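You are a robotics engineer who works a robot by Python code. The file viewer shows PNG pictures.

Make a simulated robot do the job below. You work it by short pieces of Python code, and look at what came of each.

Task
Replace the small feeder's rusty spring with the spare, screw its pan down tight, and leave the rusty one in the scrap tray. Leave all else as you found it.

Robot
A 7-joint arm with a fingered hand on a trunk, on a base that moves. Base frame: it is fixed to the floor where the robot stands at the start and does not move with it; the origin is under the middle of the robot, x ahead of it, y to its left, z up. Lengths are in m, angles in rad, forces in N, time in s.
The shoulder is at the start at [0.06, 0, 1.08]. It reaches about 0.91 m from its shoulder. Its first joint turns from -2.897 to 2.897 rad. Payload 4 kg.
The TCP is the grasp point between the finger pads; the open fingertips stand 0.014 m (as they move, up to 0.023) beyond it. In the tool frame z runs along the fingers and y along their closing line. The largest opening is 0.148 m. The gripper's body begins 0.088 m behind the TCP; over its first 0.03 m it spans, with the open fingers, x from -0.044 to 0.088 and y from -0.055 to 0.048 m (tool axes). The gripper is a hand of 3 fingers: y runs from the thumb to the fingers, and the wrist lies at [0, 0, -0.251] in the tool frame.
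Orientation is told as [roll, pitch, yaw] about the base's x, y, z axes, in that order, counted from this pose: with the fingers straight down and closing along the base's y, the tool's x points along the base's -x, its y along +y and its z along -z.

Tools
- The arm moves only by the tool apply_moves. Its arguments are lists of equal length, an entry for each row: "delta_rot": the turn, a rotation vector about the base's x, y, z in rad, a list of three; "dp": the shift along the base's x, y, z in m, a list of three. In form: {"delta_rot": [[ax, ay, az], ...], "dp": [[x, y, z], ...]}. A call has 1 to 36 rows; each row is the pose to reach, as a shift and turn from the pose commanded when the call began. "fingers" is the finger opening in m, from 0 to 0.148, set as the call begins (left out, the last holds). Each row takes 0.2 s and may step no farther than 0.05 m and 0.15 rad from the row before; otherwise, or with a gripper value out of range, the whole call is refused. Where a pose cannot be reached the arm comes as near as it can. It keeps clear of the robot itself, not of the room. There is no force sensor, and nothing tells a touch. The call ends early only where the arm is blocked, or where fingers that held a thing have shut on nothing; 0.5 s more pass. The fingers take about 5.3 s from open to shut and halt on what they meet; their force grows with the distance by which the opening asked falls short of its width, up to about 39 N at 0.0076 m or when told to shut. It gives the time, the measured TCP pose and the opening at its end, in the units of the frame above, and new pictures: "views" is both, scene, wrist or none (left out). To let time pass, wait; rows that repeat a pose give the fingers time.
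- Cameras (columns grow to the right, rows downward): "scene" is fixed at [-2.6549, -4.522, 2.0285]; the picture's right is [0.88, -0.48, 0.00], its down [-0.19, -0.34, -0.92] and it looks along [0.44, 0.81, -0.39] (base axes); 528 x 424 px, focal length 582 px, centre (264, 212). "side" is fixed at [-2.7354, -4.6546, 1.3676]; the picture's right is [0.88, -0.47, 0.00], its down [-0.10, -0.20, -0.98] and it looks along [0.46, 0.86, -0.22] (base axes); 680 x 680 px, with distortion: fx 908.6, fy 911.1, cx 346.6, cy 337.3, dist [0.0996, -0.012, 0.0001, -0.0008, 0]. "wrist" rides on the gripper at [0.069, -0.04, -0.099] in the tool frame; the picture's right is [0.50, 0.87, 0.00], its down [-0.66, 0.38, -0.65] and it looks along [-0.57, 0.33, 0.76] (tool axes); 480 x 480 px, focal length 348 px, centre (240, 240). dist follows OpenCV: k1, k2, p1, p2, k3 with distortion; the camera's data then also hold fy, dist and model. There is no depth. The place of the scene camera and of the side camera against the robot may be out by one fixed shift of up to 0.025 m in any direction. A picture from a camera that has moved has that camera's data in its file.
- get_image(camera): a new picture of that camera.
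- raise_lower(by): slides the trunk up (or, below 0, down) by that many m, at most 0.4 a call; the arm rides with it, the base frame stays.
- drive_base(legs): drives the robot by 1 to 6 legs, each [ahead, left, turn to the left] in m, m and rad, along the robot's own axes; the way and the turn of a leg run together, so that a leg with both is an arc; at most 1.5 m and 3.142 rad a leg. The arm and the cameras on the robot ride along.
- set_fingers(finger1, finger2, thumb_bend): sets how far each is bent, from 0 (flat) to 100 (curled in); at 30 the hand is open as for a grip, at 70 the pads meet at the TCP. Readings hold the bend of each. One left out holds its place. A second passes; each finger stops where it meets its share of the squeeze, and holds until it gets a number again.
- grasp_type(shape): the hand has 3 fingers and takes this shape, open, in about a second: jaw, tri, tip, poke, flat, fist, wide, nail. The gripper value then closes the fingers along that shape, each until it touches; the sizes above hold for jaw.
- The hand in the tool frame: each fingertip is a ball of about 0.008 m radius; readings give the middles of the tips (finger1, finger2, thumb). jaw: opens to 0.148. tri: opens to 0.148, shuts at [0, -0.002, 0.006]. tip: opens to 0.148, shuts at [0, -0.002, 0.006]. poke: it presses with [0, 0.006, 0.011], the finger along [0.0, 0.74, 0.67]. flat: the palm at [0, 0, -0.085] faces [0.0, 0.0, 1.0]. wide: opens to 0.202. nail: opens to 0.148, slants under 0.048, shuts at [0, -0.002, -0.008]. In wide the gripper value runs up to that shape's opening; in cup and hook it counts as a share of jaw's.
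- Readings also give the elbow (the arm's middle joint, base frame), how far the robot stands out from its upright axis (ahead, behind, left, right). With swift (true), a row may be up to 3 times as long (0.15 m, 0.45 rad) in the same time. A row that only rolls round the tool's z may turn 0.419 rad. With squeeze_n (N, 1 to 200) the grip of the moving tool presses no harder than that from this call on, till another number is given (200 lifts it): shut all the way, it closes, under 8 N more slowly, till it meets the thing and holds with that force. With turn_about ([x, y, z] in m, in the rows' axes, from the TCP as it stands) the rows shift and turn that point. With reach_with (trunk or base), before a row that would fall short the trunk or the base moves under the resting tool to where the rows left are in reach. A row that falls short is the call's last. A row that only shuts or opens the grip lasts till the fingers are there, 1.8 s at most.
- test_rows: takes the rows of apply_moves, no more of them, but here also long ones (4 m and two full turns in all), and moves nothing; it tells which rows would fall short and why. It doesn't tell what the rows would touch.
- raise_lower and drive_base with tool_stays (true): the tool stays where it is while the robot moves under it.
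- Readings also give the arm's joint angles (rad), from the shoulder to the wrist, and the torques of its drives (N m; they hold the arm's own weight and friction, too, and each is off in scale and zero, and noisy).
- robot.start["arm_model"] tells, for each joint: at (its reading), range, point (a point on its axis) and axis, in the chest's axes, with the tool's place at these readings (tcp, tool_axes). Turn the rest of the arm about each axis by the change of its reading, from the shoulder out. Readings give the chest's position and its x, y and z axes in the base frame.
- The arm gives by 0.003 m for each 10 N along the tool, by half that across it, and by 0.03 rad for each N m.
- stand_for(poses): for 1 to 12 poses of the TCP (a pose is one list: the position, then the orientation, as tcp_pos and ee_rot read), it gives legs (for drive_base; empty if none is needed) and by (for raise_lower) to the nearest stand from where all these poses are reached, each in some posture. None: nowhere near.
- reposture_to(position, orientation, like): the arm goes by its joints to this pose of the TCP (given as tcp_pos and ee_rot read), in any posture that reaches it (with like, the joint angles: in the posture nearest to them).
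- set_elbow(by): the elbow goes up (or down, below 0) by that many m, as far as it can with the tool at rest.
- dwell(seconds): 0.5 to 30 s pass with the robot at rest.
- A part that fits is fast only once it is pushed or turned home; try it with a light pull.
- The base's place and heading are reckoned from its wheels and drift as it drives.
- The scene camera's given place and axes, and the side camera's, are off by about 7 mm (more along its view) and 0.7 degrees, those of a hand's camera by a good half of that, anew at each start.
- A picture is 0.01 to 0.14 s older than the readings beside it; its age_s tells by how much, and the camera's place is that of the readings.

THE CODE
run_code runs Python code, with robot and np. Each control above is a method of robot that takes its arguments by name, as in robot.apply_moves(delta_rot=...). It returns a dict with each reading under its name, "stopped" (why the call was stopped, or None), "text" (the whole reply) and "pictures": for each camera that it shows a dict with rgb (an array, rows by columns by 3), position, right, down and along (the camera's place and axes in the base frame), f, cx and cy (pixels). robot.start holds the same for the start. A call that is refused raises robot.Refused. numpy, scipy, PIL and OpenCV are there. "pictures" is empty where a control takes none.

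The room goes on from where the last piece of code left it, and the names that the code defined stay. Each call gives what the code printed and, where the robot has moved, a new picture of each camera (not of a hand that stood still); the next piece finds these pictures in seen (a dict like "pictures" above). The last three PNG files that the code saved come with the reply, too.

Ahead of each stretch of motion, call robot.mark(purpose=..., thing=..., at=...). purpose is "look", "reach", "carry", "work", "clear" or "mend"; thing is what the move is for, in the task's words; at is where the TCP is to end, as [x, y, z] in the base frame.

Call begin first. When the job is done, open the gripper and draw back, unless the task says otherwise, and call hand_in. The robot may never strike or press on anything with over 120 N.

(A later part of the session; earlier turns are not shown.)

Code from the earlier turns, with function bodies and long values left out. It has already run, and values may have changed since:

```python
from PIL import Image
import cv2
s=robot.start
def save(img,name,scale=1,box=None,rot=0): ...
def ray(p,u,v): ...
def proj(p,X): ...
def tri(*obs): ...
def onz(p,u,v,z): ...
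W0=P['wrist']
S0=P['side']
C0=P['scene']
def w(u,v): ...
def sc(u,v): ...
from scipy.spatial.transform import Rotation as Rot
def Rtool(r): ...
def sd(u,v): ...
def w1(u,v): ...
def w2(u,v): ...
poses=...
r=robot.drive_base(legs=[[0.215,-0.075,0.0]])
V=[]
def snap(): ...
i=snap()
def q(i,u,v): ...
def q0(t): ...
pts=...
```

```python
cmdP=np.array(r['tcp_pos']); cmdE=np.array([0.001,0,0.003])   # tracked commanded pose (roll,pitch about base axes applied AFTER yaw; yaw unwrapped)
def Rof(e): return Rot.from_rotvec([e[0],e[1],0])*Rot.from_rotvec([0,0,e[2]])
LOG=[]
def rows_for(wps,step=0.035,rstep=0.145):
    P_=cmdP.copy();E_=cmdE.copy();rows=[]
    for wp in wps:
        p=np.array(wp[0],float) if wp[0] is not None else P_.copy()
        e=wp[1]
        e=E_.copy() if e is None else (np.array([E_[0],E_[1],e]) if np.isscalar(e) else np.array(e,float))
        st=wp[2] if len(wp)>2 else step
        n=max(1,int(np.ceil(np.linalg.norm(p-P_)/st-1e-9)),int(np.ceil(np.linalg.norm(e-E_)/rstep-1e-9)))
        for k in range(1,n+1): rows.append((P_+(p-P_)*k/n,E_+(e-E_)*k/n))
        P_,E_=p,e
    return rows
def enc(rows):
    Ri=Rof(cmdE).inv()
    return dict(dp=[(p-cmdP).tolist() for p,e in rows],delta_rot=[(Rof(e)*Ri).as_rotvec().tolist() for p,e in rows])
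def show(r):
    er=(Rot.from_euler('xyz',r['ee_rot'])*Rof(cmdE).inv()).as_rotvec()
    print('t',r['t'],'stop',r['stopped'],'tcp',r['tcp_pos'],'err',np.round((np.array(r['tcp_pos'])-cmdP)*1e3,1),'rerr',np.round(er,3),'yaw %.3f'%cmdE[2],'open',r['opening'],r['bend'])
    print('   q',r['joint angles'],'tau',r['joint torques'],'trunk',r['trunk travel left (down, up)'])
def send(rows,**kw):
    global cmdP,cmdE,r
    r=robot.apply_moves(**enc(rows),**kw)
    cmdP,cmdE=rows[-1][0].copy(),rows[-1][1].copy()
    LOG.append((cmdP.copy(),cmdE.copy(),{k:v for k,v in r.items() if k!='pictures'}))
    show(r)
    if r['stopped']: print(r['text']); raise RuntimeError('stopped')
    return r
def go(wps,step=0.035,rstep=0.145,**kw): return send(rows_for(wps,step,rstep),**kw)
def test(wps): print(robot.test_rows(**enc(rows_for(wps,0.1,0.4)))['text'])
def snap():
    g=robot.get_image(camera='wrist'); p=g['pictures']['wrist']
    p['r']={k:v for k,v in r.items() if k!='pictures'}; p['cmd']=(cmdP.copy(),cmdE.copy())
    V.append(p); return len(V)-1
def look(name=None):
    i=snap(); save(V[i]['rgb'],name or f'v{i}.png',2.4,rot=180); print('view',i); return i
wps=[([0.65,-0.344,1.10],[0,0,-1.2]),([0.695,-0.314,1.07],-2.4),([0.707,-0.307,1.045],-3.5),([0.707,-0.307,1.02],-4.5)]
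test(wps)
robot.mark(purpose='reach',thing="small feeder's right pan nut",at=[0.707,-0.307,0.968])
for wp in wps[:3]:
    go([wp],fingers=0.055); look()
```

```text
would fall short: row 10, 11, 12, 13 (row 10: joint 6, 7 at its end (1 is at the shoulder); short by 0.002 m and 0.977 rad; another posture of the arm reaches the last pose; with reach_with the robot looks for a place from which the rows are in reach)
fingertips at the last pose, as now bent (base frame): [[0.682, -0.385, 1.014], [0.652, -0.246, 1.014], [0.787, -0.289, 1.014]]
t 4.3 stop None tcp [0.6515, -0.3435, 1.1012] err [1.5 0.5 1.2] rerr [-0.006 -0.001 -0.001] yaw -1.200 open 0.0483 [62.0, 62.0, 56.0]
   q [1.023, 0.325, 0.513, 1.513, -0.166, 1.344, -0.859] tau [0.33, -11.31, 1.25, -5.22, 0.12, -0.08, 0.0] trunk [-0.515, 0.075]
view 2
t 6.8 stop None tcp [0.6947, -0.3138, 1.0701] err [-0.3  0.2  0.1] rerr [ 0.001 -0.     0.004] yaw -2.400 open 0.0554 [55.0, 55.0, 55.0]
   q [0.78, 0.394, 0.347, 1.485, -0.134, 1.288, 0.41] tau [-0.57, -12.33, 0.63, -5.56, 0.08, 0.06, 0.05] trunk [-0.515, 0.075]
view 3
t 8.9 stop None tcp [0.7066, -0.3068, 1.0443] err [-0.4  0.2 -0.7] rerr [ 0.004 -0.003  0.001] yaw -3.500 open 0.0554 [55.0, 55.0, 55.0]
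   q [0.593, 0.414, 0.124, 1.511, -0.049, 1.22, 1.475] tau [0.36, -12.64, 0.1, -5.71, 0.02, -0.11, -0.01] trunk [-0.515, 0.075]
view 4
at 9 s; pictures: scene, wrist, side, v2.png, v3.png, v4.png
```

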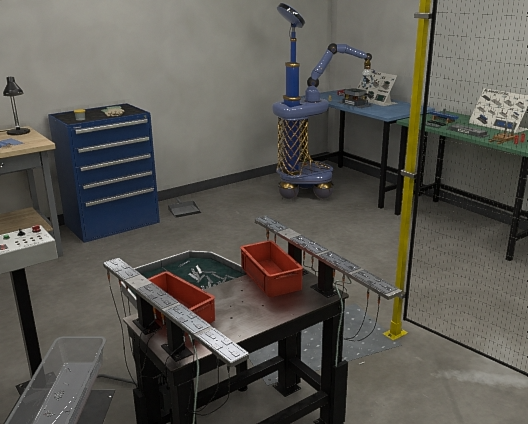

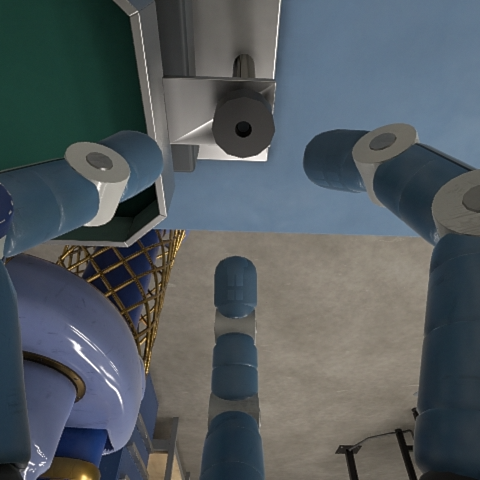

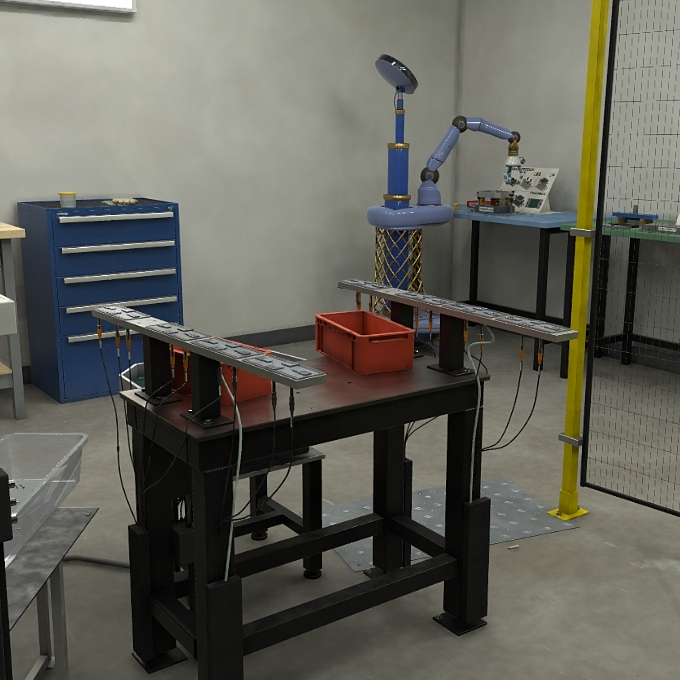

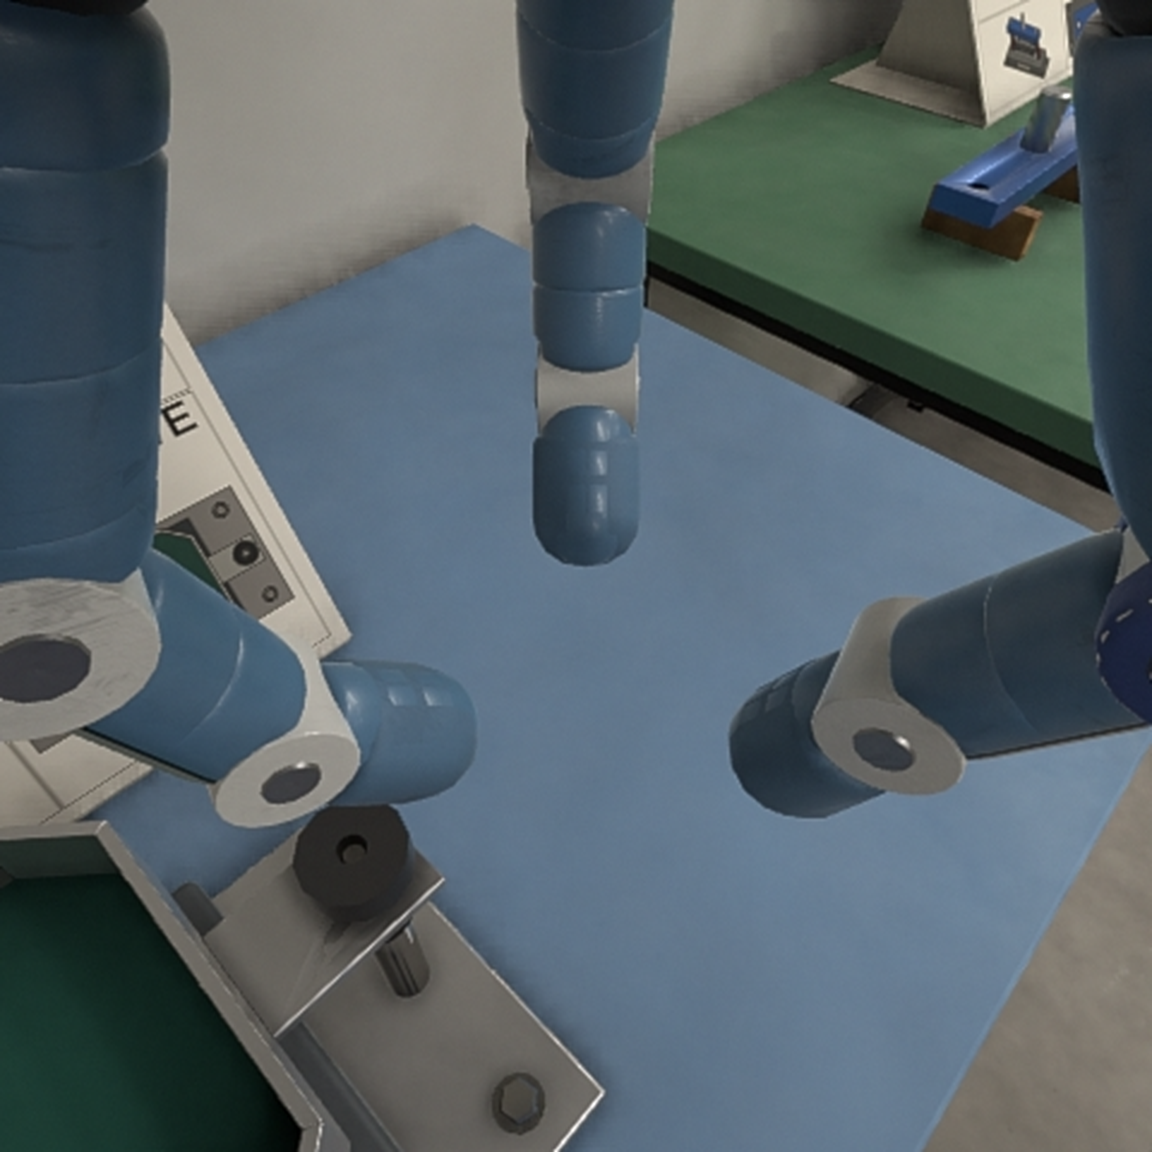

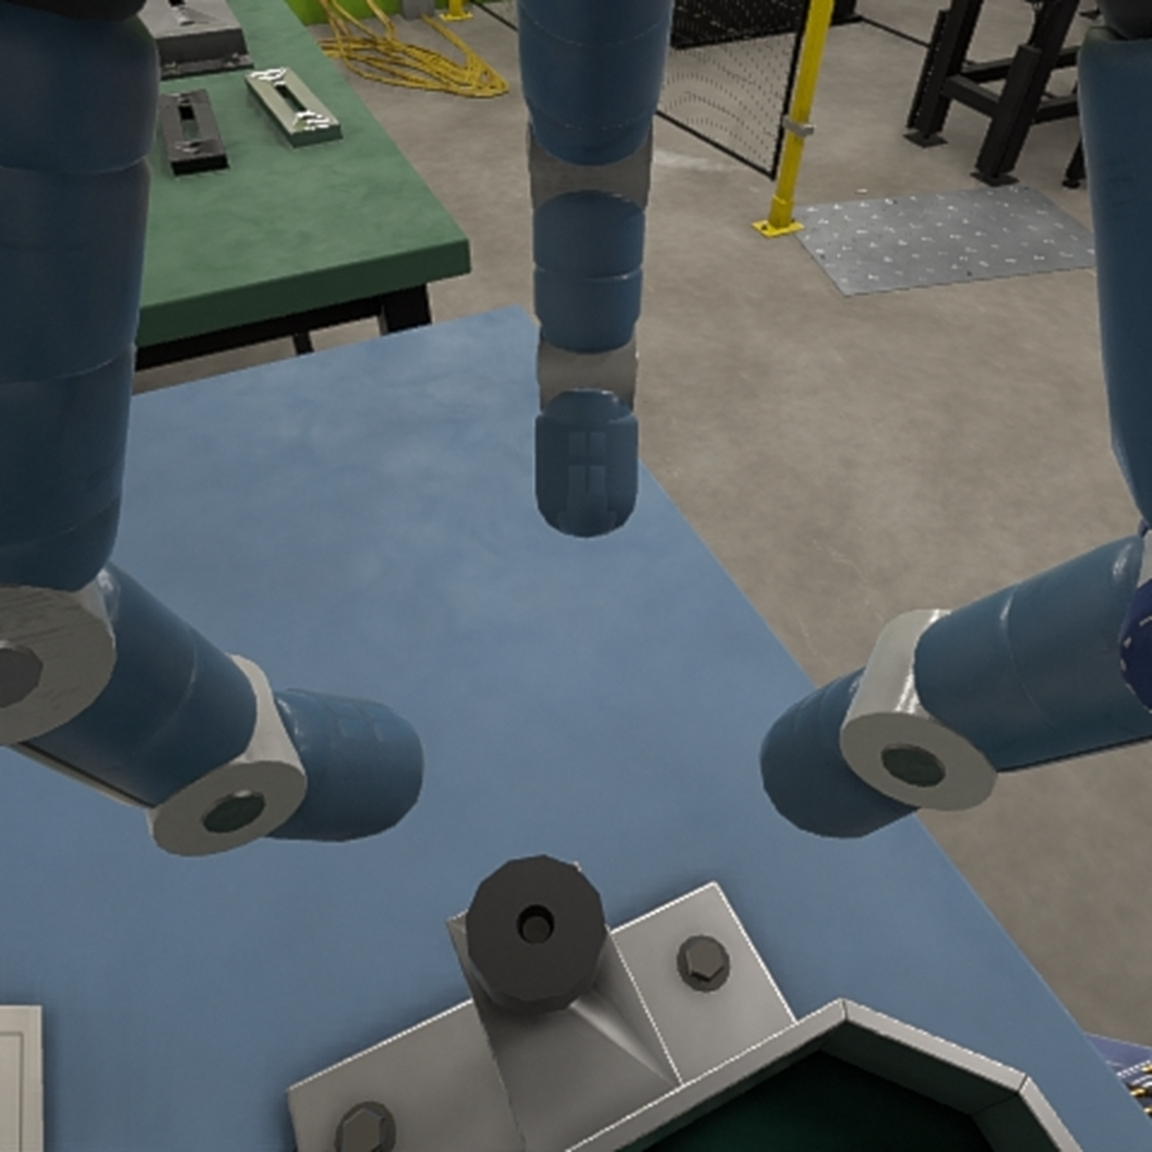

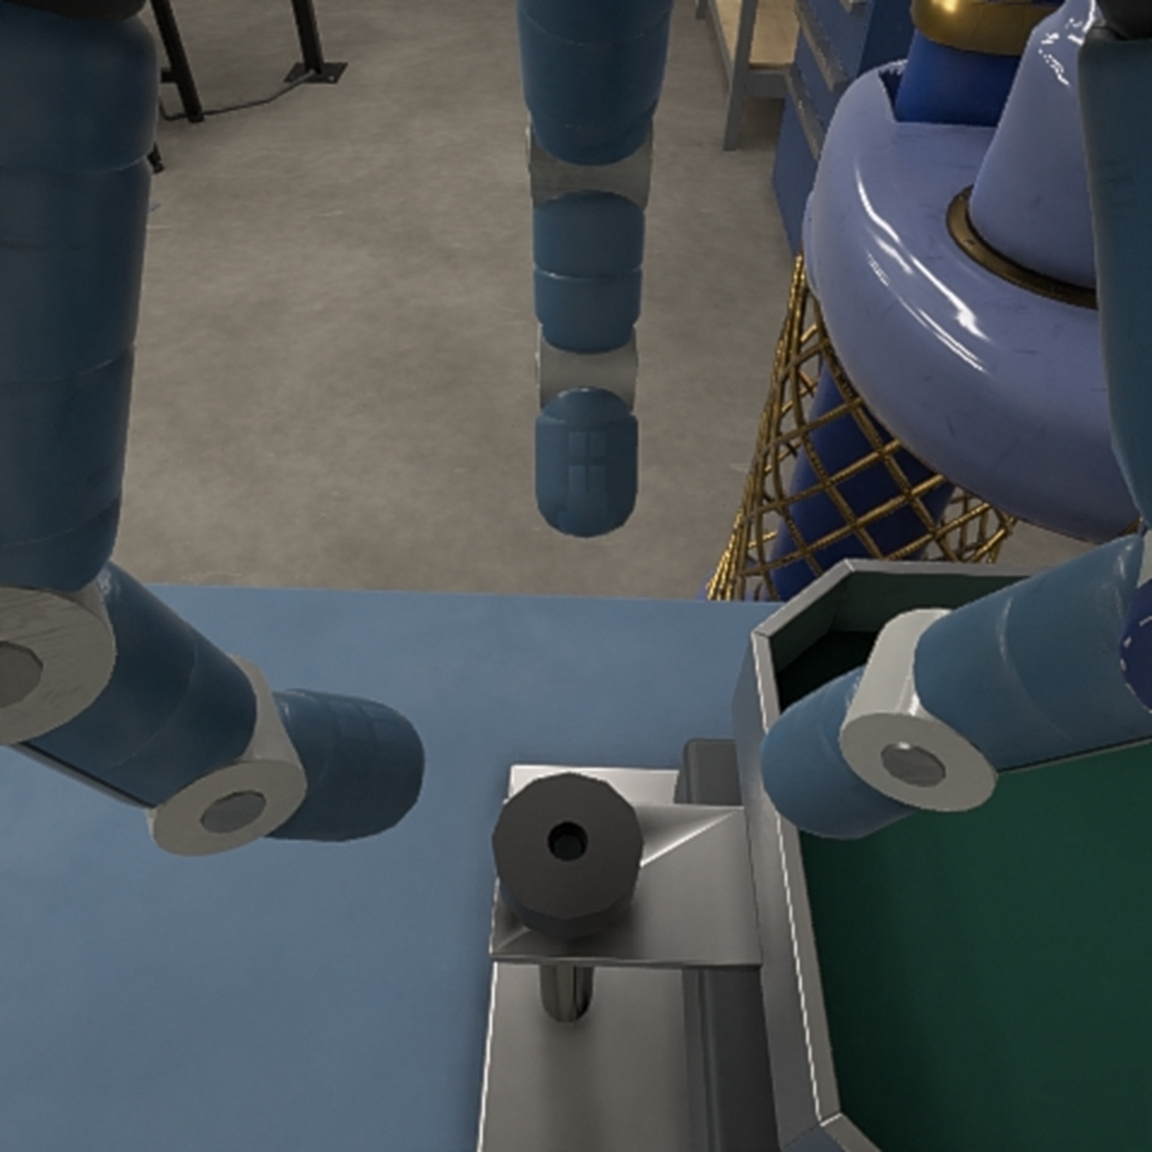

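```python
from scipy.optimize import least_squares
def enc(rows):
    Ri=Rof(cmdE).inv(); out=[];prev=np.zeros(3)
    for p,e in rows:
        v=(Rof(e)*Ri).as_rotvec(); n=np.linalg.norm(v)
        if n>1e-9:
            c=[v/n*(n+2*np.pi*k) for k in (-2,-1,0,1)]; v=min(c,key=lambda a:np.linalg.norm(a-prev))
        out.append(v.tolist());prev=v
    return dict(dp=[(p-cmdP).tolist() for p,e in rows],delta_rot=out)
for p in V:
    Rt=Rtool(p['r']); print(np.round(Rt.T@(p['position']-p['r']['tcp_pos']),4),np.round(Rt.T@p['along'],4),np.round(Rt.T@p['right'],4),p['r']['fingertips'])
OBS={0:{'nutR':(861,351),'nutL':(436.4,255.2),'plFR':(830,596),'plFL':(372,461),'plBR':(871,441),'p1':(460,294),'p2':(483,324),'p3':(709,380),'p4':(770,367),'p5':(806,279),'p6':(774,253),'card':(965,407)},
1:{'nutR':(562,543),'nutL':(85,392),'plFR':(541,830),'plBR':(649,598),'plFL':(40,627),'bFR':(515,776),'bBR':(603,605),'p1':(70,462),'p2':(74,507),'p3':(335,600),'p4':(419,580),'p5':(521,436),'p6':(497,397),'eFR':(581,607),'eBR':(604,556),'card':(776,550)},
2:{'nutR':(352,850),'plFR':(604,1092),'bFR':(518,1102),'p5':(104,822),'p4':(323,1119),'eFR':(443,880),'card':(351,637),'eFin':(276,1034)},
3:{'nutR':(535,923),'plFR':(714,883),'plBR':(288,1090),'bFR':(704,960),'bBR':(365,1130),'p4':(844,999),'p3':(1028,1075),'eBR':(447,918),'eFR':(578,863),'eFin':(680,1083),'card':(42,1006)},
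4:{'nutR':(567,840),'plFR':(511,766),'p4':(752,633),'p3':(848,559),'p5':(819,1123),'eBR':(491,958),'eFin':(744,807)}}
def patches(items,name,half=12,sc=8,cols=6):
    from PIL import ImageDraw
    n=len(items);W=2*half*sc;im=Image.new('RGB',(cols*W,W*((n+cols-1)//cols)))
    for k,(i,lab,u,v) in enumerate(items):
        a=V[i]['rgb'][::-1,::-1].astype(np.uint8).copy()
        M=np.array([[1/sc,0,u/2.4-half-0.5+0.5/sc],[0,1/sc,v/2.4-half-0.5+0.5/sc]])
        t=cv2.warpAffine(a,M,(W,W),flags=cv2.INTER_CUBIC|cv2.WARP_INVERSE_MAP).astype(float)
        t=np.clip((t-t.min())/(np.percentile(t,99)-t.min()+1),0,1)**0.7*255
        t=Image.fromarray(t.astype(np.uint8));d=ImageDraw.Draw(t)
        c=W/2;d.line([c-5,c,c+5,c],fill=(255,0,0));d.line([c,c-5,c,c+5],fill=(255,0,0));d.text((2,2),f'{i} {lab}',fill=(255,255,0))
        im.paste(t,((k%cols)*W,(k//cols)*W))
    im.save(name)
patches([(i,k,*uv) for i in (2,3,4) for k,uv in OBS[i].items()],'a.png')
patches([(i,k,*uv) for i in (0,1) for k,uv in OBS[i].items()],'b.png')
```

```text
[ 0.0691 -0.0396 -0.0986] [-0.567   0.3247  0.7571] [4.974e-01 8.676e-01 4.000e-04] [[0.0712, 0.0407, 0.006], [-0.0709, 0.0405, 0.0064], [0.0, -0.082, 0.0061]]
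[ 0.069  -0.0381 -0.0986] [-0.5668  0.3251  0.757 ] [0.499  0.8666 0.0016] [[0.0712, 0.0407, 0.006], [-0.0709, 0.0405, 0.0064], [0.0, -0.082, 0.0061]]
[ 0.0697 -0.0416 -0.1001] [-0.565   0.3272  0.7575] [ 5.010e-01  8.654e-01 -1.000e-04] [[0.0223, 0.0133, 0.0044], [-0.0222, 0.0131, 0.0027], [-0.0001, -0.0299, 0.0043]]
[ 0.0673 -0.04   -0.0988] [-0.5671  0.3253  0.7567] [0.4986 0.8669 0.0011] [[0.0303, 0.0167, 0.0057], [-0.0312, 0.0183, 0.0061], [-0.0001, -0.0349, 0.0065]]
[ 0.0679 -0.0399 -0.1004] [-0.5674  0.3271  0.7556] [ 4.991e-01  8.665e-01 -4.000e-04] [[0.0303, 0.0167, 0.0057], [-0.0312, 0.0183, 0.0061], [-0.0001, -0.0349, 0.0065]]
at 9 s; pictures: a.png, b.png
```

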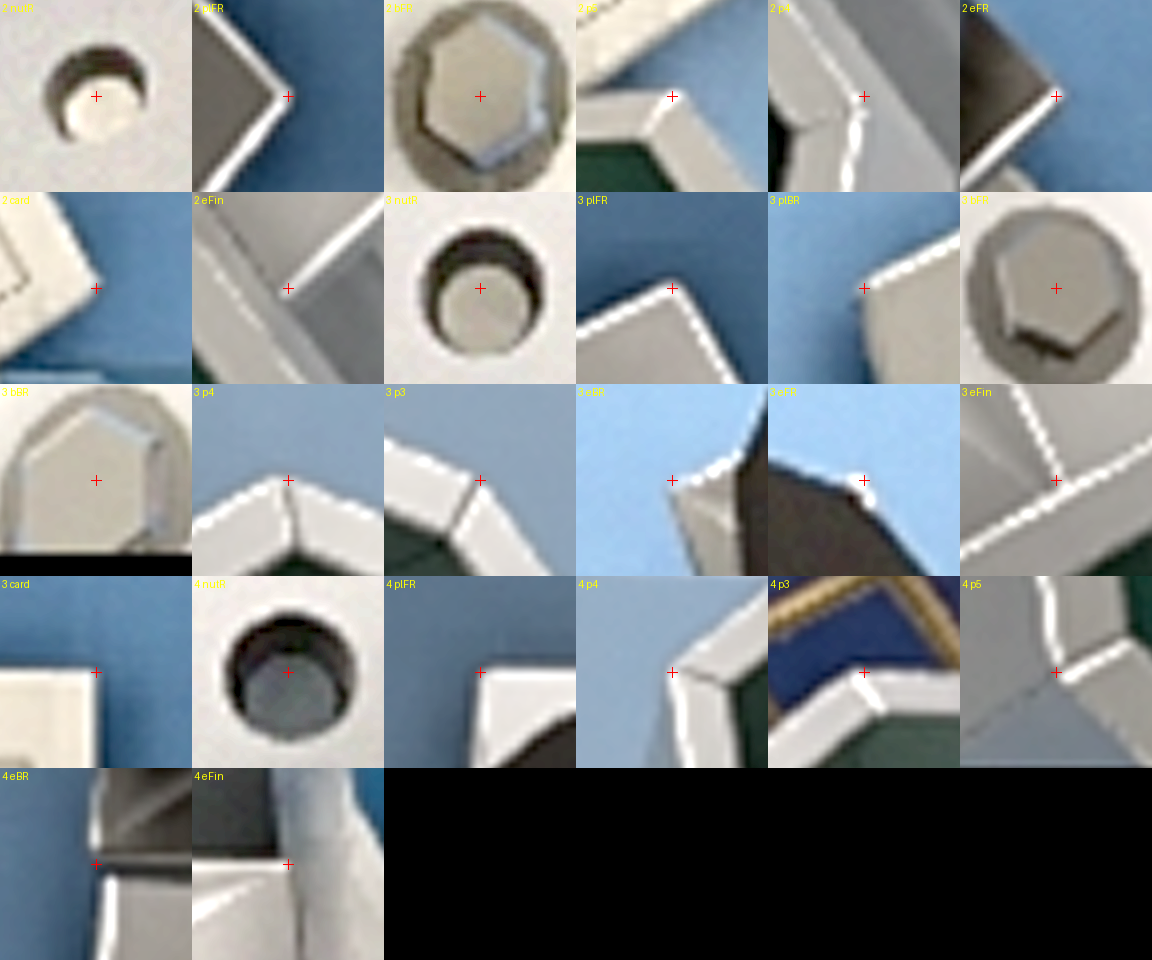

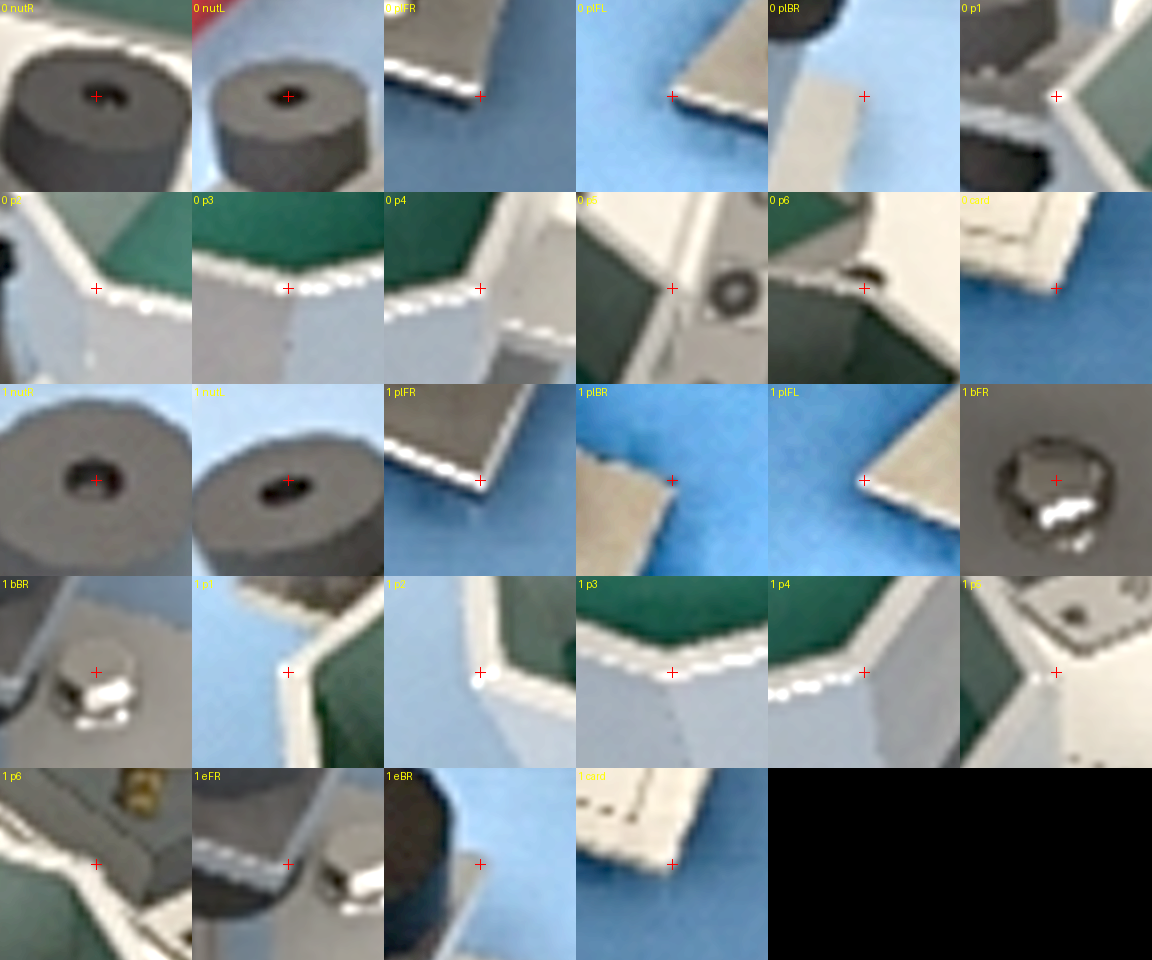

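```python
OBS[0].update(nutR=(863,351),plBR=(871,437)); OBS[1].update(bFR=(515,774),bBR=(603,601),plFR=(542,832)); OBS[2].update(p4=(324,1123),p5=(106,821),bFR=(517,1101)); OBS[3].update(eBR=(447,921),bFR=(705,957),bBR=(361,1131),nutR=(535.5,924));OBS[4].update(nutR=(567.3,841),p3=(846,559),p5=(820,1126),eBR=(490,956))
for i in OBS: OBS[i].pop('eFin',None)
CAMP=np.array([0.069,-0.040,-0.0992]); _r=np.array([0.5,0.8660,0]);_a=np.array([-0.5666,0.3271,0.7563]);_a/=np.linalg.norm(_a);CAMR=np.c_[_r,np.cross(_a,_r),_a]
def meas(p):
    Rc=np.c_[p['right'],p['down'],p['along']]; R1=Rot.from_matrix(Rc@CAMR.T); R2=Rot.from_matrix(Rtool(p['r']))
    Rm=Rot.concatenate([R1,R2]).mean().as_matrix()
    return (np.array(p['r']['tcp_pos'])+p['position']-Rm@CAMP)/2,Rm
HE=np.zeros(7);DV={}
def cam(i,he=None,dv=None):
    he=HE if he is None else he; dv=DV.get(i,np.zeros(6)) if dv is None else dv
    if 'm' not in V[i]: V[i]['m']=meas(V[i])
    p,Rm=V[i]['m']; p=p+dv[:3]; Rm=Rot.from_rotvec(dv[3:]).as_matrix()@Rm
    Rc=Rm@Rot.from_rotvec(he[3:6]).as_matrix()@CAMR
    return dict(position=p+Rm@(CAMP+he[:3]),right=Rc[:,0],down=Rc[:,1],along=Rc[:,2],f=348.3*(1+he[6]),cx=240.,cy=240.,tp=p,tR=Rm)
def q(i,u,v): return (cam(i),480-u/2.4,480-v/2.4)
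def pj(i,X): return (480-proj(cam(i),X))*2.4
PT={}
def ba(verbose=True):
    global HE
    names=[k for k in sorted({k for o in OBS.values() for k in o}) if sum(k in o for o in OBS.values())>1]; ids=sorted(OBS)
    X0=[tri(*[q(i,*OBS[i][k]) for i in ids if k in OBS[i]])[0] for k in names]
    def res(x):
        he=x[:7];dv=x[7:7+6*len(ids)].reshape(-1,6);X=x[7+6*len(ids):].reshape(-1,3)
        o=[he[:3]/0.003,he[3:6]/0.006,[he[6]/0.002]]
        for j,i in enumerate(ids):
            o.append(dv[j]/(np.array([6,6,.7,1.5,1.5,10]) if i==0 else np.array([.5,.5,.5,1,1,1])*(3 if i==2 else 1))*1e3)
            c=cam(i,he,dv[j])
            for k,uv in OBS[i].items():
                if k in names:o.append(((480-proj(c,X[names.index(k)]))*2.4-uv)/(1.0 if k.startswith(('nut','stud')) else 1.8))
        return np.concatenate(o)
    so=least_squares(res,np.r_[np.zeros(7+6*len(ids)),np.ravel(X0)],x_scale=1e-3,loss='soft_l1')
    x=so.x;sd_=np.sqrt(np.diag(np.linalg.inv(so.jac.T@so.jac)));HE=x[:7]
    for j,i in enumerate(ids):DV[i]=x[7+6*j:13+6*j]
    print('cost',so.cost,len(so.fun),'HE',np.round(HE*1e3,1),'sd',np.round(sd_[:7]*1e3,1))
    for j,k in enumerate(names):
        a=7+6*len(ids)+3*j;PT[k]=x[a:a+3]
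        if verbose:print(k,np.round(PT[k],4),np.round(sd_[a:a+3]*1e3,1),[int(round(np.linalg.norm(pj(i,PT[k])-OBS[i][k]))) for i in ids if k in OBS[i]])
    if verbose:
        for i in ids:print(i,np.round(DV[i]*1e3,1))
ba()
z=PT['nutR'][2]
print('nut dia',np.linalg.norm(onz(*q(4,492,840),z)-onz(*q(4,643,843),z)),'hole',np.linalg.norm(onz(*q(4,547.5,840),z)-onz(*q(4,587.5,840),z)))
print('stud top',tri(q(2,353.8,853.5),q(3,536,929.5),q(4,568,847)))
```

```text
cost 14.54352894769941 139 HE [ -3.6   5.4  -0.    4.9 -10.2   2.1   0.3] sd [1.4 1.3 3.  2.4 2.6 5.4 2. ]
bBR [ 0.7661 -0.3013  0.8689] [1.4 1.1 5.1] [1, 0]
bFR [ 0.6469 -0.3166  0.8674] [0.7 0.7 4.7] [0, 1, 1]
card [ 0.8663 -0.3716  0.8574] [2.6 1.4 5.2] [2, 1, 1, 0]
eBR [ 0.7261 -0.3221  0.9567] [0.9 0.7 4.1] [4, 1, 1]
eFR [ 0.691  -0.3263  0.958 ] [0.7 0.7 4. ] [3, 0, 1]
nutL [ 0.672  -0.0385  0.9768] [2.5 4.2 4.4] [1, 1]
nutR [ 0.7066 -0.3088  0.976 ] [0.7 0.7 3.8] [0, 0, 0, 0, 0]
p1 [ 0.6268 -0.0899  0.9861] [2.3 3.7 4.5] [1, 1]
p2 [ 0.6068 -0.1191  0.9873] [2.1 3.2 4.3] [1, 0]
p3 [ 0.6245 -0.2502  0.9858] [1.  1.2 3.7] [2, 3, 0, 0]
p4 [ 0.6514 -0.2731  0.9846] [0.7 0.9 3.7] [2, 0, 1, 1, 1]
p5 [ 0.7507 -0.2599  0.9849] [1.2 1.3 3.9] [3, 1, 1, 0]
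p6 [ 0.7743 -0.2293  0.9818] [3.8 2.5 4.7] [1, 1]
plBR [ 0.7879 -0.3208  0.8611] [1.6 1.1 5. ] [1, 1, 0]
plFL [ 0.5902 -0.0255  0.8585] [2.7 4.9 6. ] [1, 0]
plFR [ 0.6311 -0.3425  0.859 ] [0.7 0.6 4.6] [2, 1, 0, 1, 1]
0 [ 6.1 -2.4 -0.   0.9 -0.  -4.5]
1 [-0.1 -0.1 -0.  -0.4  0.1 -0.1]
2 [-0.3  0.3  0.4 -1.   0.2  0.3]
3 [ 0.5 -0.2 -0.1 -0.  -0.1  0.1]
4 [-0.3  0.3  0.1  0.1  0.  -0.1]
nut dia 0.03161538311753229 hole 0.008383244550710026
stud top (array([ 0.7066995 , -0.3086833 ,  0.97317863]), [array([ 0.2, -0.2]), array([0.1, 0.2]), array([0.1, 0. ])])
at 9 s; pictures: none, as the robot has not moved
```

```python
def tipsT(op): 
    rr=op/2+0.008; return np.array([[rr*.866,rr*.5,.006],[-rr*.866,rr*.5,.006],[0,-rr,.006]])
def camT(he): 
    Rc=Rot.from_rotvec(he[3:6]).as_matrix()@CAMR
    return dict(position=CAMP+he[:3],right=Rc[:,0],down=Rc[:,1],along=Rc[:,2],f=348.3*(1+he[6]),cx=240.,cy=240.)
TIP=[(0.148,1,583,380),(0.148,0,64,940),(0.148,2,1121,920),(0.055,1,586,537),(0.055,0,424,765),(0.055,2,762,763)]
def tipres(he):
    o=[]
    for op,k,u,v in TIP:
        a,d=ray(camT(he),480-u/2.4,480-v/2.4);o.append(np.linalg.norm(np.cross(tipsT(op)[k]-a,d)))
    return np.array(o)
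print(tipres(HE),tipres(np.zeros(7)))
for dz in (-.004,-.002,.002,.004): print(dz,np.round(tipres(HE+np.eye(7)[2]*dz),4))
from PIL import ImageDraw
def big(i,gamma=1):
    a=(V[i]['rgb'][::-1,::-1]/255.)**gamma*255
    return Image.fromarray(a.astype(np.uint8)).resize((1152,1152),Image.LANCZOS)
def ballline(c,X,rho):
    d=X-c['position'];L=np.linalg.norm(d);d/=L;a=np.cross(d,[0,0,1.]);a/=np.linalg.norm(a);b=np.cross(d,a);t=np.linspace(0,6.2832,40)[:,None]
    return [tuple(x) for x in (480-proj(c,X+rho*(a*np.cos(t)+b*np.sin(t))))*2.4]
for i,op in ((1,.148),(3,.055)):
    im=big(i,0.7);d=ImageDraw.Draw(im)
    for X in tipsT(op): d.line(ballline(camT(HE),X,0.008),fill=(255,0,0))
    im.save(f'o{i}.png')
```

```text
[0.00515712 0.00681415 0.00580298 0.00591084 0.00790595 0.00638982] [0.00992535 0.00917332 0.00441333 0.01127884 0.01043828 0.00627283]
-0.004 [0.0019 0.0053 0.0052 0.0032 0.0078 0.0063]
-0.002 [0.0035 0.006  0.0054 0.0045 0.0078 0.0063]
0.002 [0.0068 0.0077 0.0064 0.0073 0.0082 0.0067]
0.004 [0.0084 0.0087 0.0072 0.0087 0.0085 0.0071]
at 9 s; pictures: o1.png, o3.png
```

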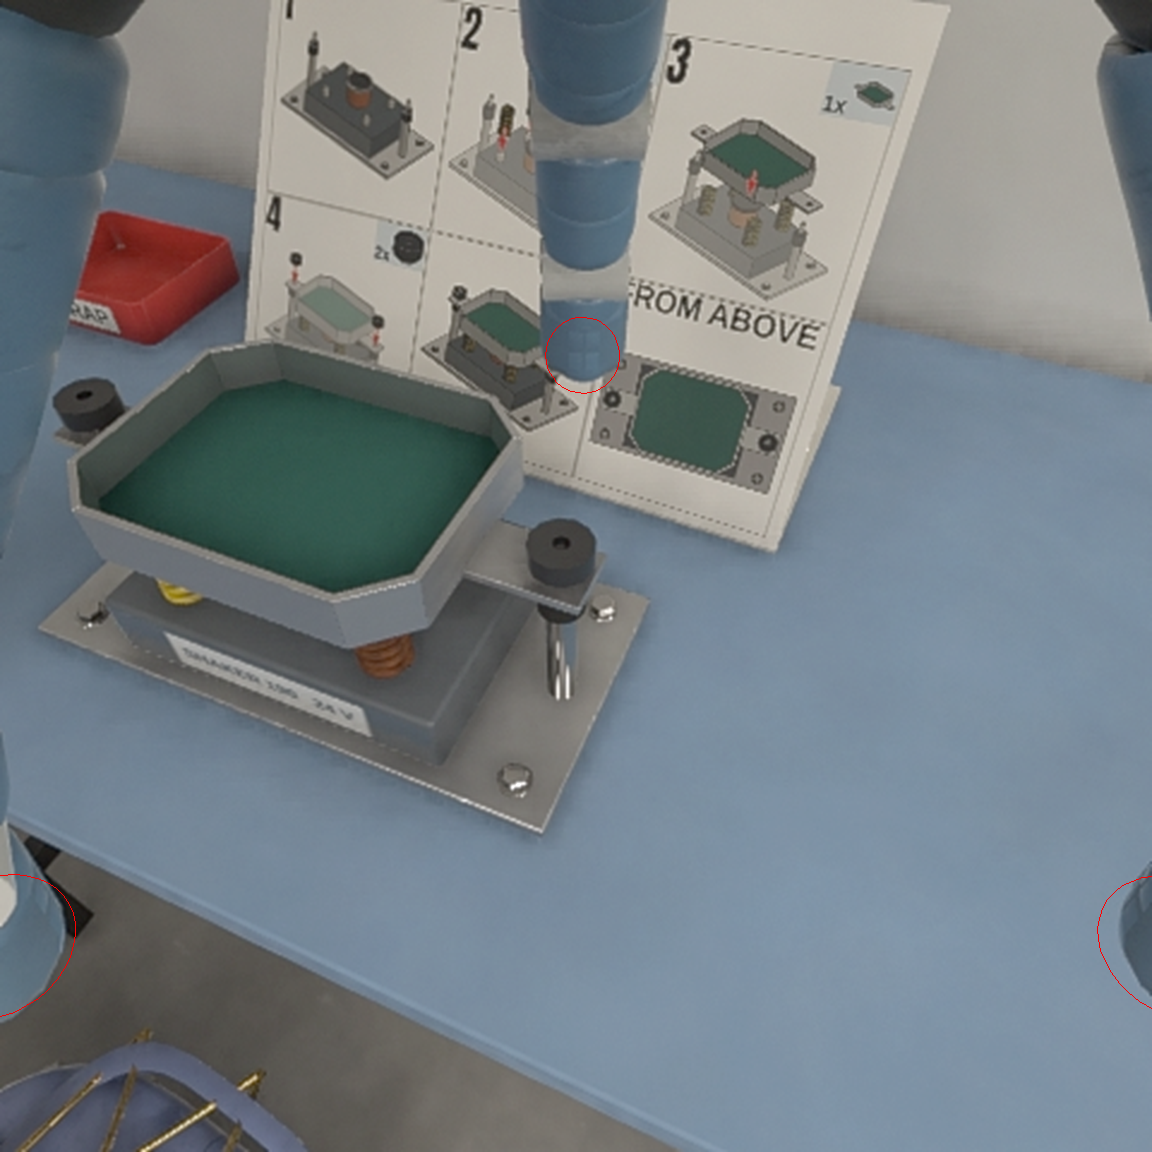

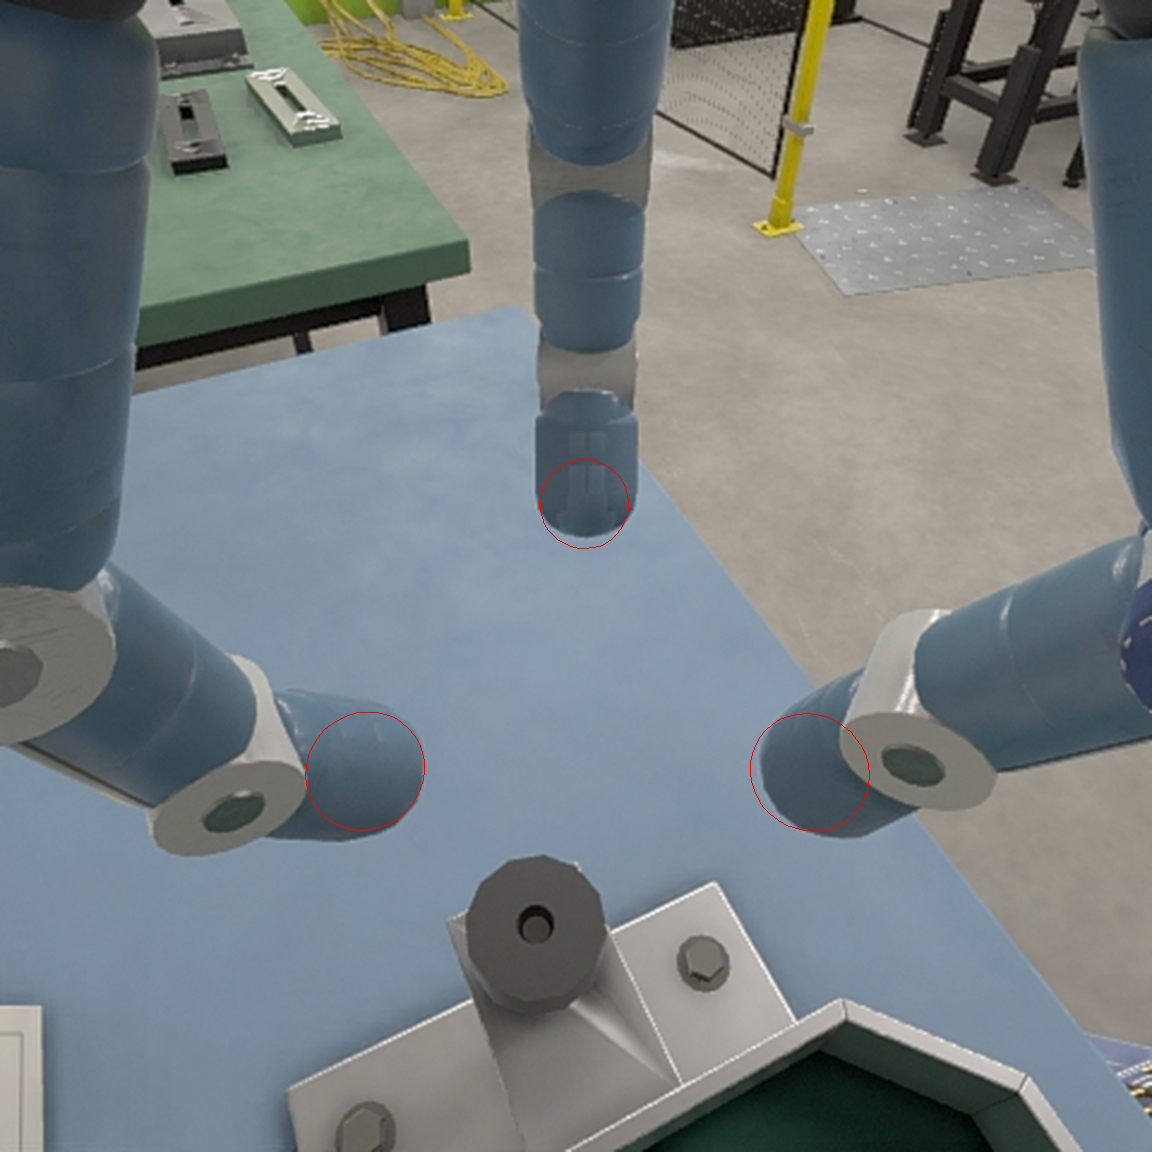

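```python
import inspect
EXTRA=lambda he,X,names:[]
def ba(verbose=True):
    global HE
    names=[k for k in sorted({k for o in OBS.values() for k in o}) if sum(k in o for o in OBS.values())>1]; ids=sorted(OBS)
    X0=[tri(*[q(i,*OBS[i][k]) for i in ids if k in OBS[i]])[0] for k in names]
    def res(x):
        he=x[:7];dv=x[7:7+6*len(ids)].reshape(-1,6);X=x[7+6*len(ids):].reshape(-1,3)
        o=[he[:3]/0.003,he[3:6]/0.006,[he[6]/0.002],(tipres(he)-0.0075)/0.001,EXTRA(he,X,names)]
        for j,i in enumerate(ids):
            o.append(dv[j]/(np.array([6,6,.7,1.5,1.5,10]) if i==0 else np.array([.5,.5,.5,1,1,1])*(3 if i==2 else 1))*1e3)
            c=cam(i,he,dv[j])
            for k,uv in OBS[i].items():
                if k in names:o.append(((480-proj(c,X[names.index(k)]))*2.4-uv)/(1.0 if k.startswith(('nut','stud')) else 1.8))
        return np.concatenate(o)
    so=least_squares(res,np.r_[np.zeros(7+6*len(ids)),np.ravel(X0)],x_scale=1e-3,loss='soft_l1')
    x=so.x;sd_=np.sqrt(np.diag(np.linalg.inv(so.jac.T@so.jac)));HE=x[:7]
    for j,i in enumerate(ids):DV[i]=x[7+6*j:13+6*j]
    print('cost',so.cost,len(so.fun),'HE',np.round(HE*1e3,1),'sd',np.round(sd_[:7]*1e3,1))
    for j,k in enumerate(names):
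        a=7+6*len(ids)+3*j;PT[k]=x[a:a+3]
        if verbose:print(k,np.round(PT[k],4),np.round(sd_[a:a+3]*1e3,1),[int(round(np.linalg.norm(pj(i,PT[k])-OBS[i][k]))) for i in ids if k in OBS[i]])
    if verbose:
        for i in ids:print(i,np.round(DV[i]*1e3,1))
ba(False);print(PT['nutR'])
a,d=ray(camT(HE),480-233/2.4,480-811/2.4);n=np.array([.5,-.866,0]);X=a+d*(0.009-a@n)/(d@n);print('hinge r,z',X@[.866,.5,0],X[2])
go([([PT['nutR'][0],PT['nutR'][1],1.012],-4.85)],fingers=0.042);look()
```

```text
cost 15.312453775640968 145 HE [ -3.5   6.1   2.7   5.3 -10.2   4.9   0.5] sd [1.  0.8 1.  2.4 2.6 5.1 2. ]
[ 0.70670355 -0.3090865   0.9735728 ]
hinge r,z 0.050672844010751644 -0.011614130902509734
t 11.2 stop None tcp [0.7065, -0.3075, 1.0114] err [-0.2  1.6 -0.6] rerr [ 0.001  0.002 -0.   ] yaw -4.850 open 0.042 [59.0, 59.0, 59.0]
   q [0.415, 0.449, -0.12, 1.566, 0.058, 1.133, 2.737] tau [0.47, -13.06, -0.77, -5.63, 0.02, 0.03, -0.02] trunk [-0.515, 0.075]
view 5
at 11 s; pictures: scene, wrist, side, v5.png
```

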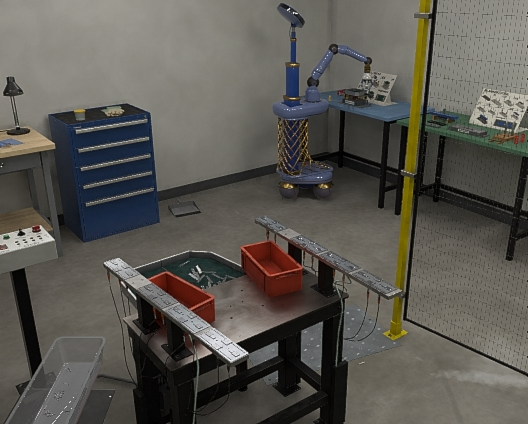

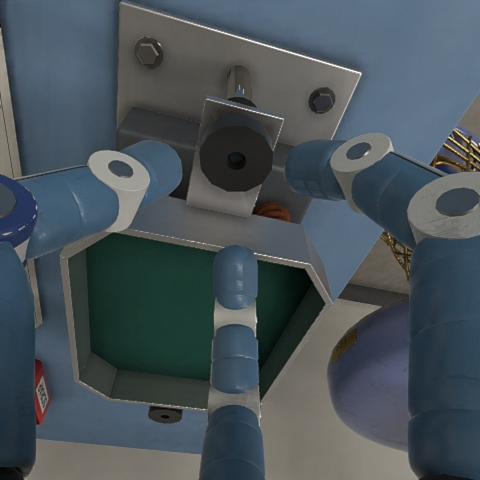

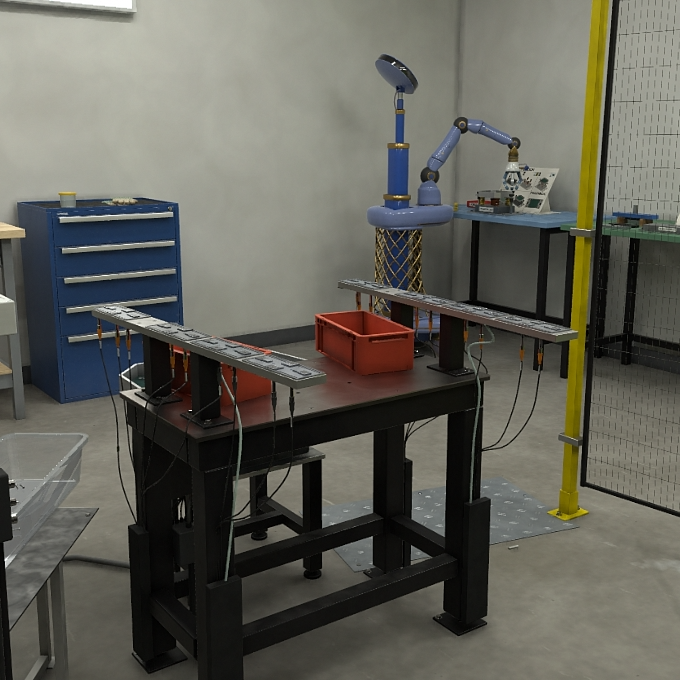

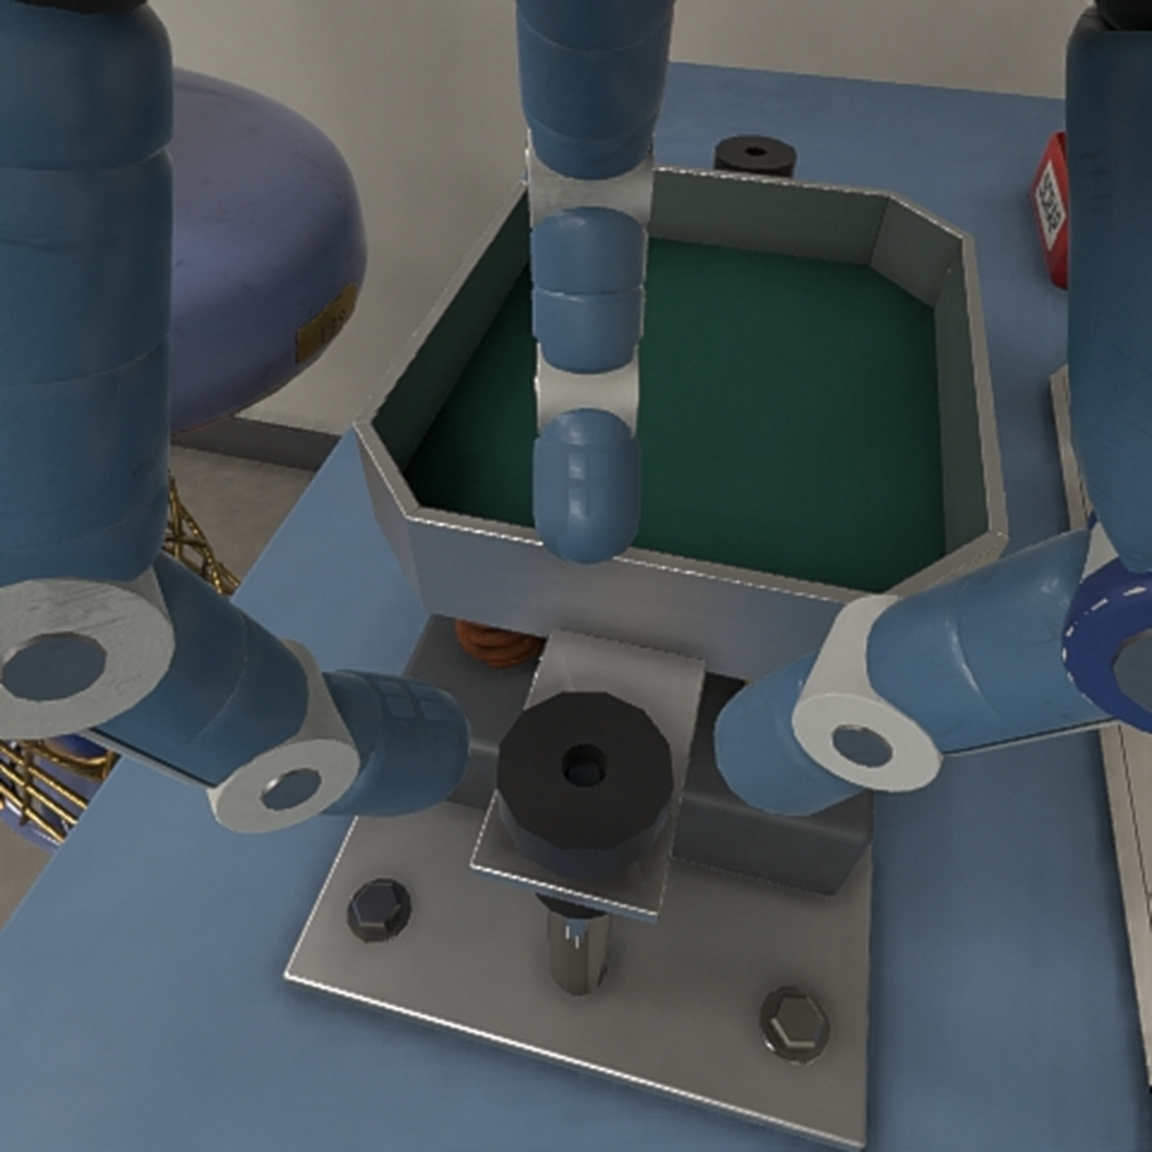

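```python
OBS[5]={'nutR':(584.5,766),'nutL':(756,151.5),'plFR':(285,976),'plBR':(865,1146),'bFR':(377,904),'bBR':(798,1021),'p3':(354,425),'p4':(406,517),'p6':(1008,538),'eFR':(471,866),'eBR':(659,915),'p7':(972,236),'p8':(890,191)}
OBS[1].update(p7=(276,338),p8=(209,350))
TIP+= [(0.042,1,587,563),(0.042,0,470,742),(0.042,2,715,740)]
def EXTRA(he,X,names):
    z=lambda k:X[names.index(k)][2]
    return [(z('plFR')-z(k))/0.0005 for k in('plBR','plFL')]+[(z('p3')-z(k))/0.001 for k in('p1','p2','p4','p5','p6','p7','p8')]
ba()
def hinge(i,u1,v1,u2,v2,u3,v3):
    c=camT(HE)
    def f(x):
        rr,z,l=x
        A=np.array([.866,.5,0])*rr+np.array([.5,-.866,0])*l+[0,0,z];B=np.array([-.866,.5,0])*rr+[0,0,z];C=np.array([l,-rr,z])
        return np.r_[(480-proj(c,A))*2.4-[u1,v1],(480-proj(c,B))*2.4-[u2,v2],(480-proj(c,C))*2.4-[u3,v3]][[0,1,3]]
    return least_squares(f,[.04,-.01,.009]).x
print(hinge(3,233,811,588,385,913,764),hinge(5,290,789,588,402,862,744),hinge(5,53,667,590,192,0,0))
patches([(5,k,*uv) for k,uv in OBS[5].items()],'a.png')
big(5,0.5).crop((420,600,760,1000)).resize((1020,1200),Image.LANCZOS).save('b.png')
```

```text
cost 23.519424528710257 193 HE [ -3.5   5.7   2.6   4.6 -10.4   2.9  -0.2] sd [0.7 0.6 0.8 1.8 1.8 4.  1.9]
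bBR [ 0.7659 -0.3015  0.8661] [0.8 0.7 2.1] [1, 1, 1]
bFR [ 0.647  -0.3165  0.8651] [0.5 0.5 1.8] [0, 1, 1, 0]
card [ 0.8659 -0.3716  0.8555] [1.5 1.1 2.4] [1, 1, 1, 0]
eBR [ 0.7261 -0.3219  0.9552] [0.5 0.5 1.3] [4, 1, 0, 1]
eFR [ 0.691  -0.3265  0.9556] [0.5 0.4 1.3] [3, 1, 1, 0]
nutL [ 0.6713 -0.0394  0.9749] [1.3 1.6 1.3] [0, 2, 1]
nutR [ 0.7064 -0.3088  0.9739] [0.4 0.4 1.1] [0, 0, 0, 0, 0, 0]
p1 [ 0.6271 -0.0895  0.9835] [1.6 1.9 1.4] [1, 1]
p2 [ 0.6076 -0.1177  0.9839] [1.5 1.9 1.5] [1, 1]
p3 [ 0.6245 -0.2503  0.9834] [0.7 0.6 1.1] [2, 3, 0, 1, 3]
p4 [ 0.6514 -0.2731  0.9828] [0.5 0.5 1.1] [2, 1, 1, 1, 2, 1]
p5 [ 0.7505 -0.2601  0.983 ] [0.7 0.7 1.2] [3, 1, 1, 0]
p6 [ 0.7706 -0.2309  0.9829] [0.9 1.3 1.3] [2, 2, 0]
p7 [ 0.7526 -0.0987  0.9837] [1.3 2.  1.3] [2, 1]
p8 [ 0.7246 -0.0771  0.9839] [1.3 2.1 1.3] [1, 1]
plBR [ 0.7883 -0.321   0.8579] [0.9 0.7 1.8] [2, 1, 1, 0]
plFL [ 0.5898 -0.0268  0.8577] [1.7 2.2 1.8] [1, 1]
plFR [ 0.6311 -0.3421  0.8577] [0.6 0.5 1.7] [2, 1, 0, 1, 1, 1]
0 [ 6.5 -2.3 -0.1  0.5 -0.2 -4.1]
1 [-0.  -0.1  0.  -0.4 -0.1  0.1]
2 [-0.4  0.2  0.3 -0.9  0.2 -0.1]
3 [ 0.2 -0.1 -0.   0.  -0.1  0.1]
4 [-0.7  0.5  0.1  0.2  0.1 -0. ]
5 [ 0.4 -0.2 -0.1 -0.1  0.2 -0.2]
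[ 0.0513542  -0.0060118   0.00578258] [ 0.04476261 -0.00721942  0.00710284] [ 0.05677382 -0.03823673  0.0055    ]
at 11 s; pictures: a.png, b.png
```

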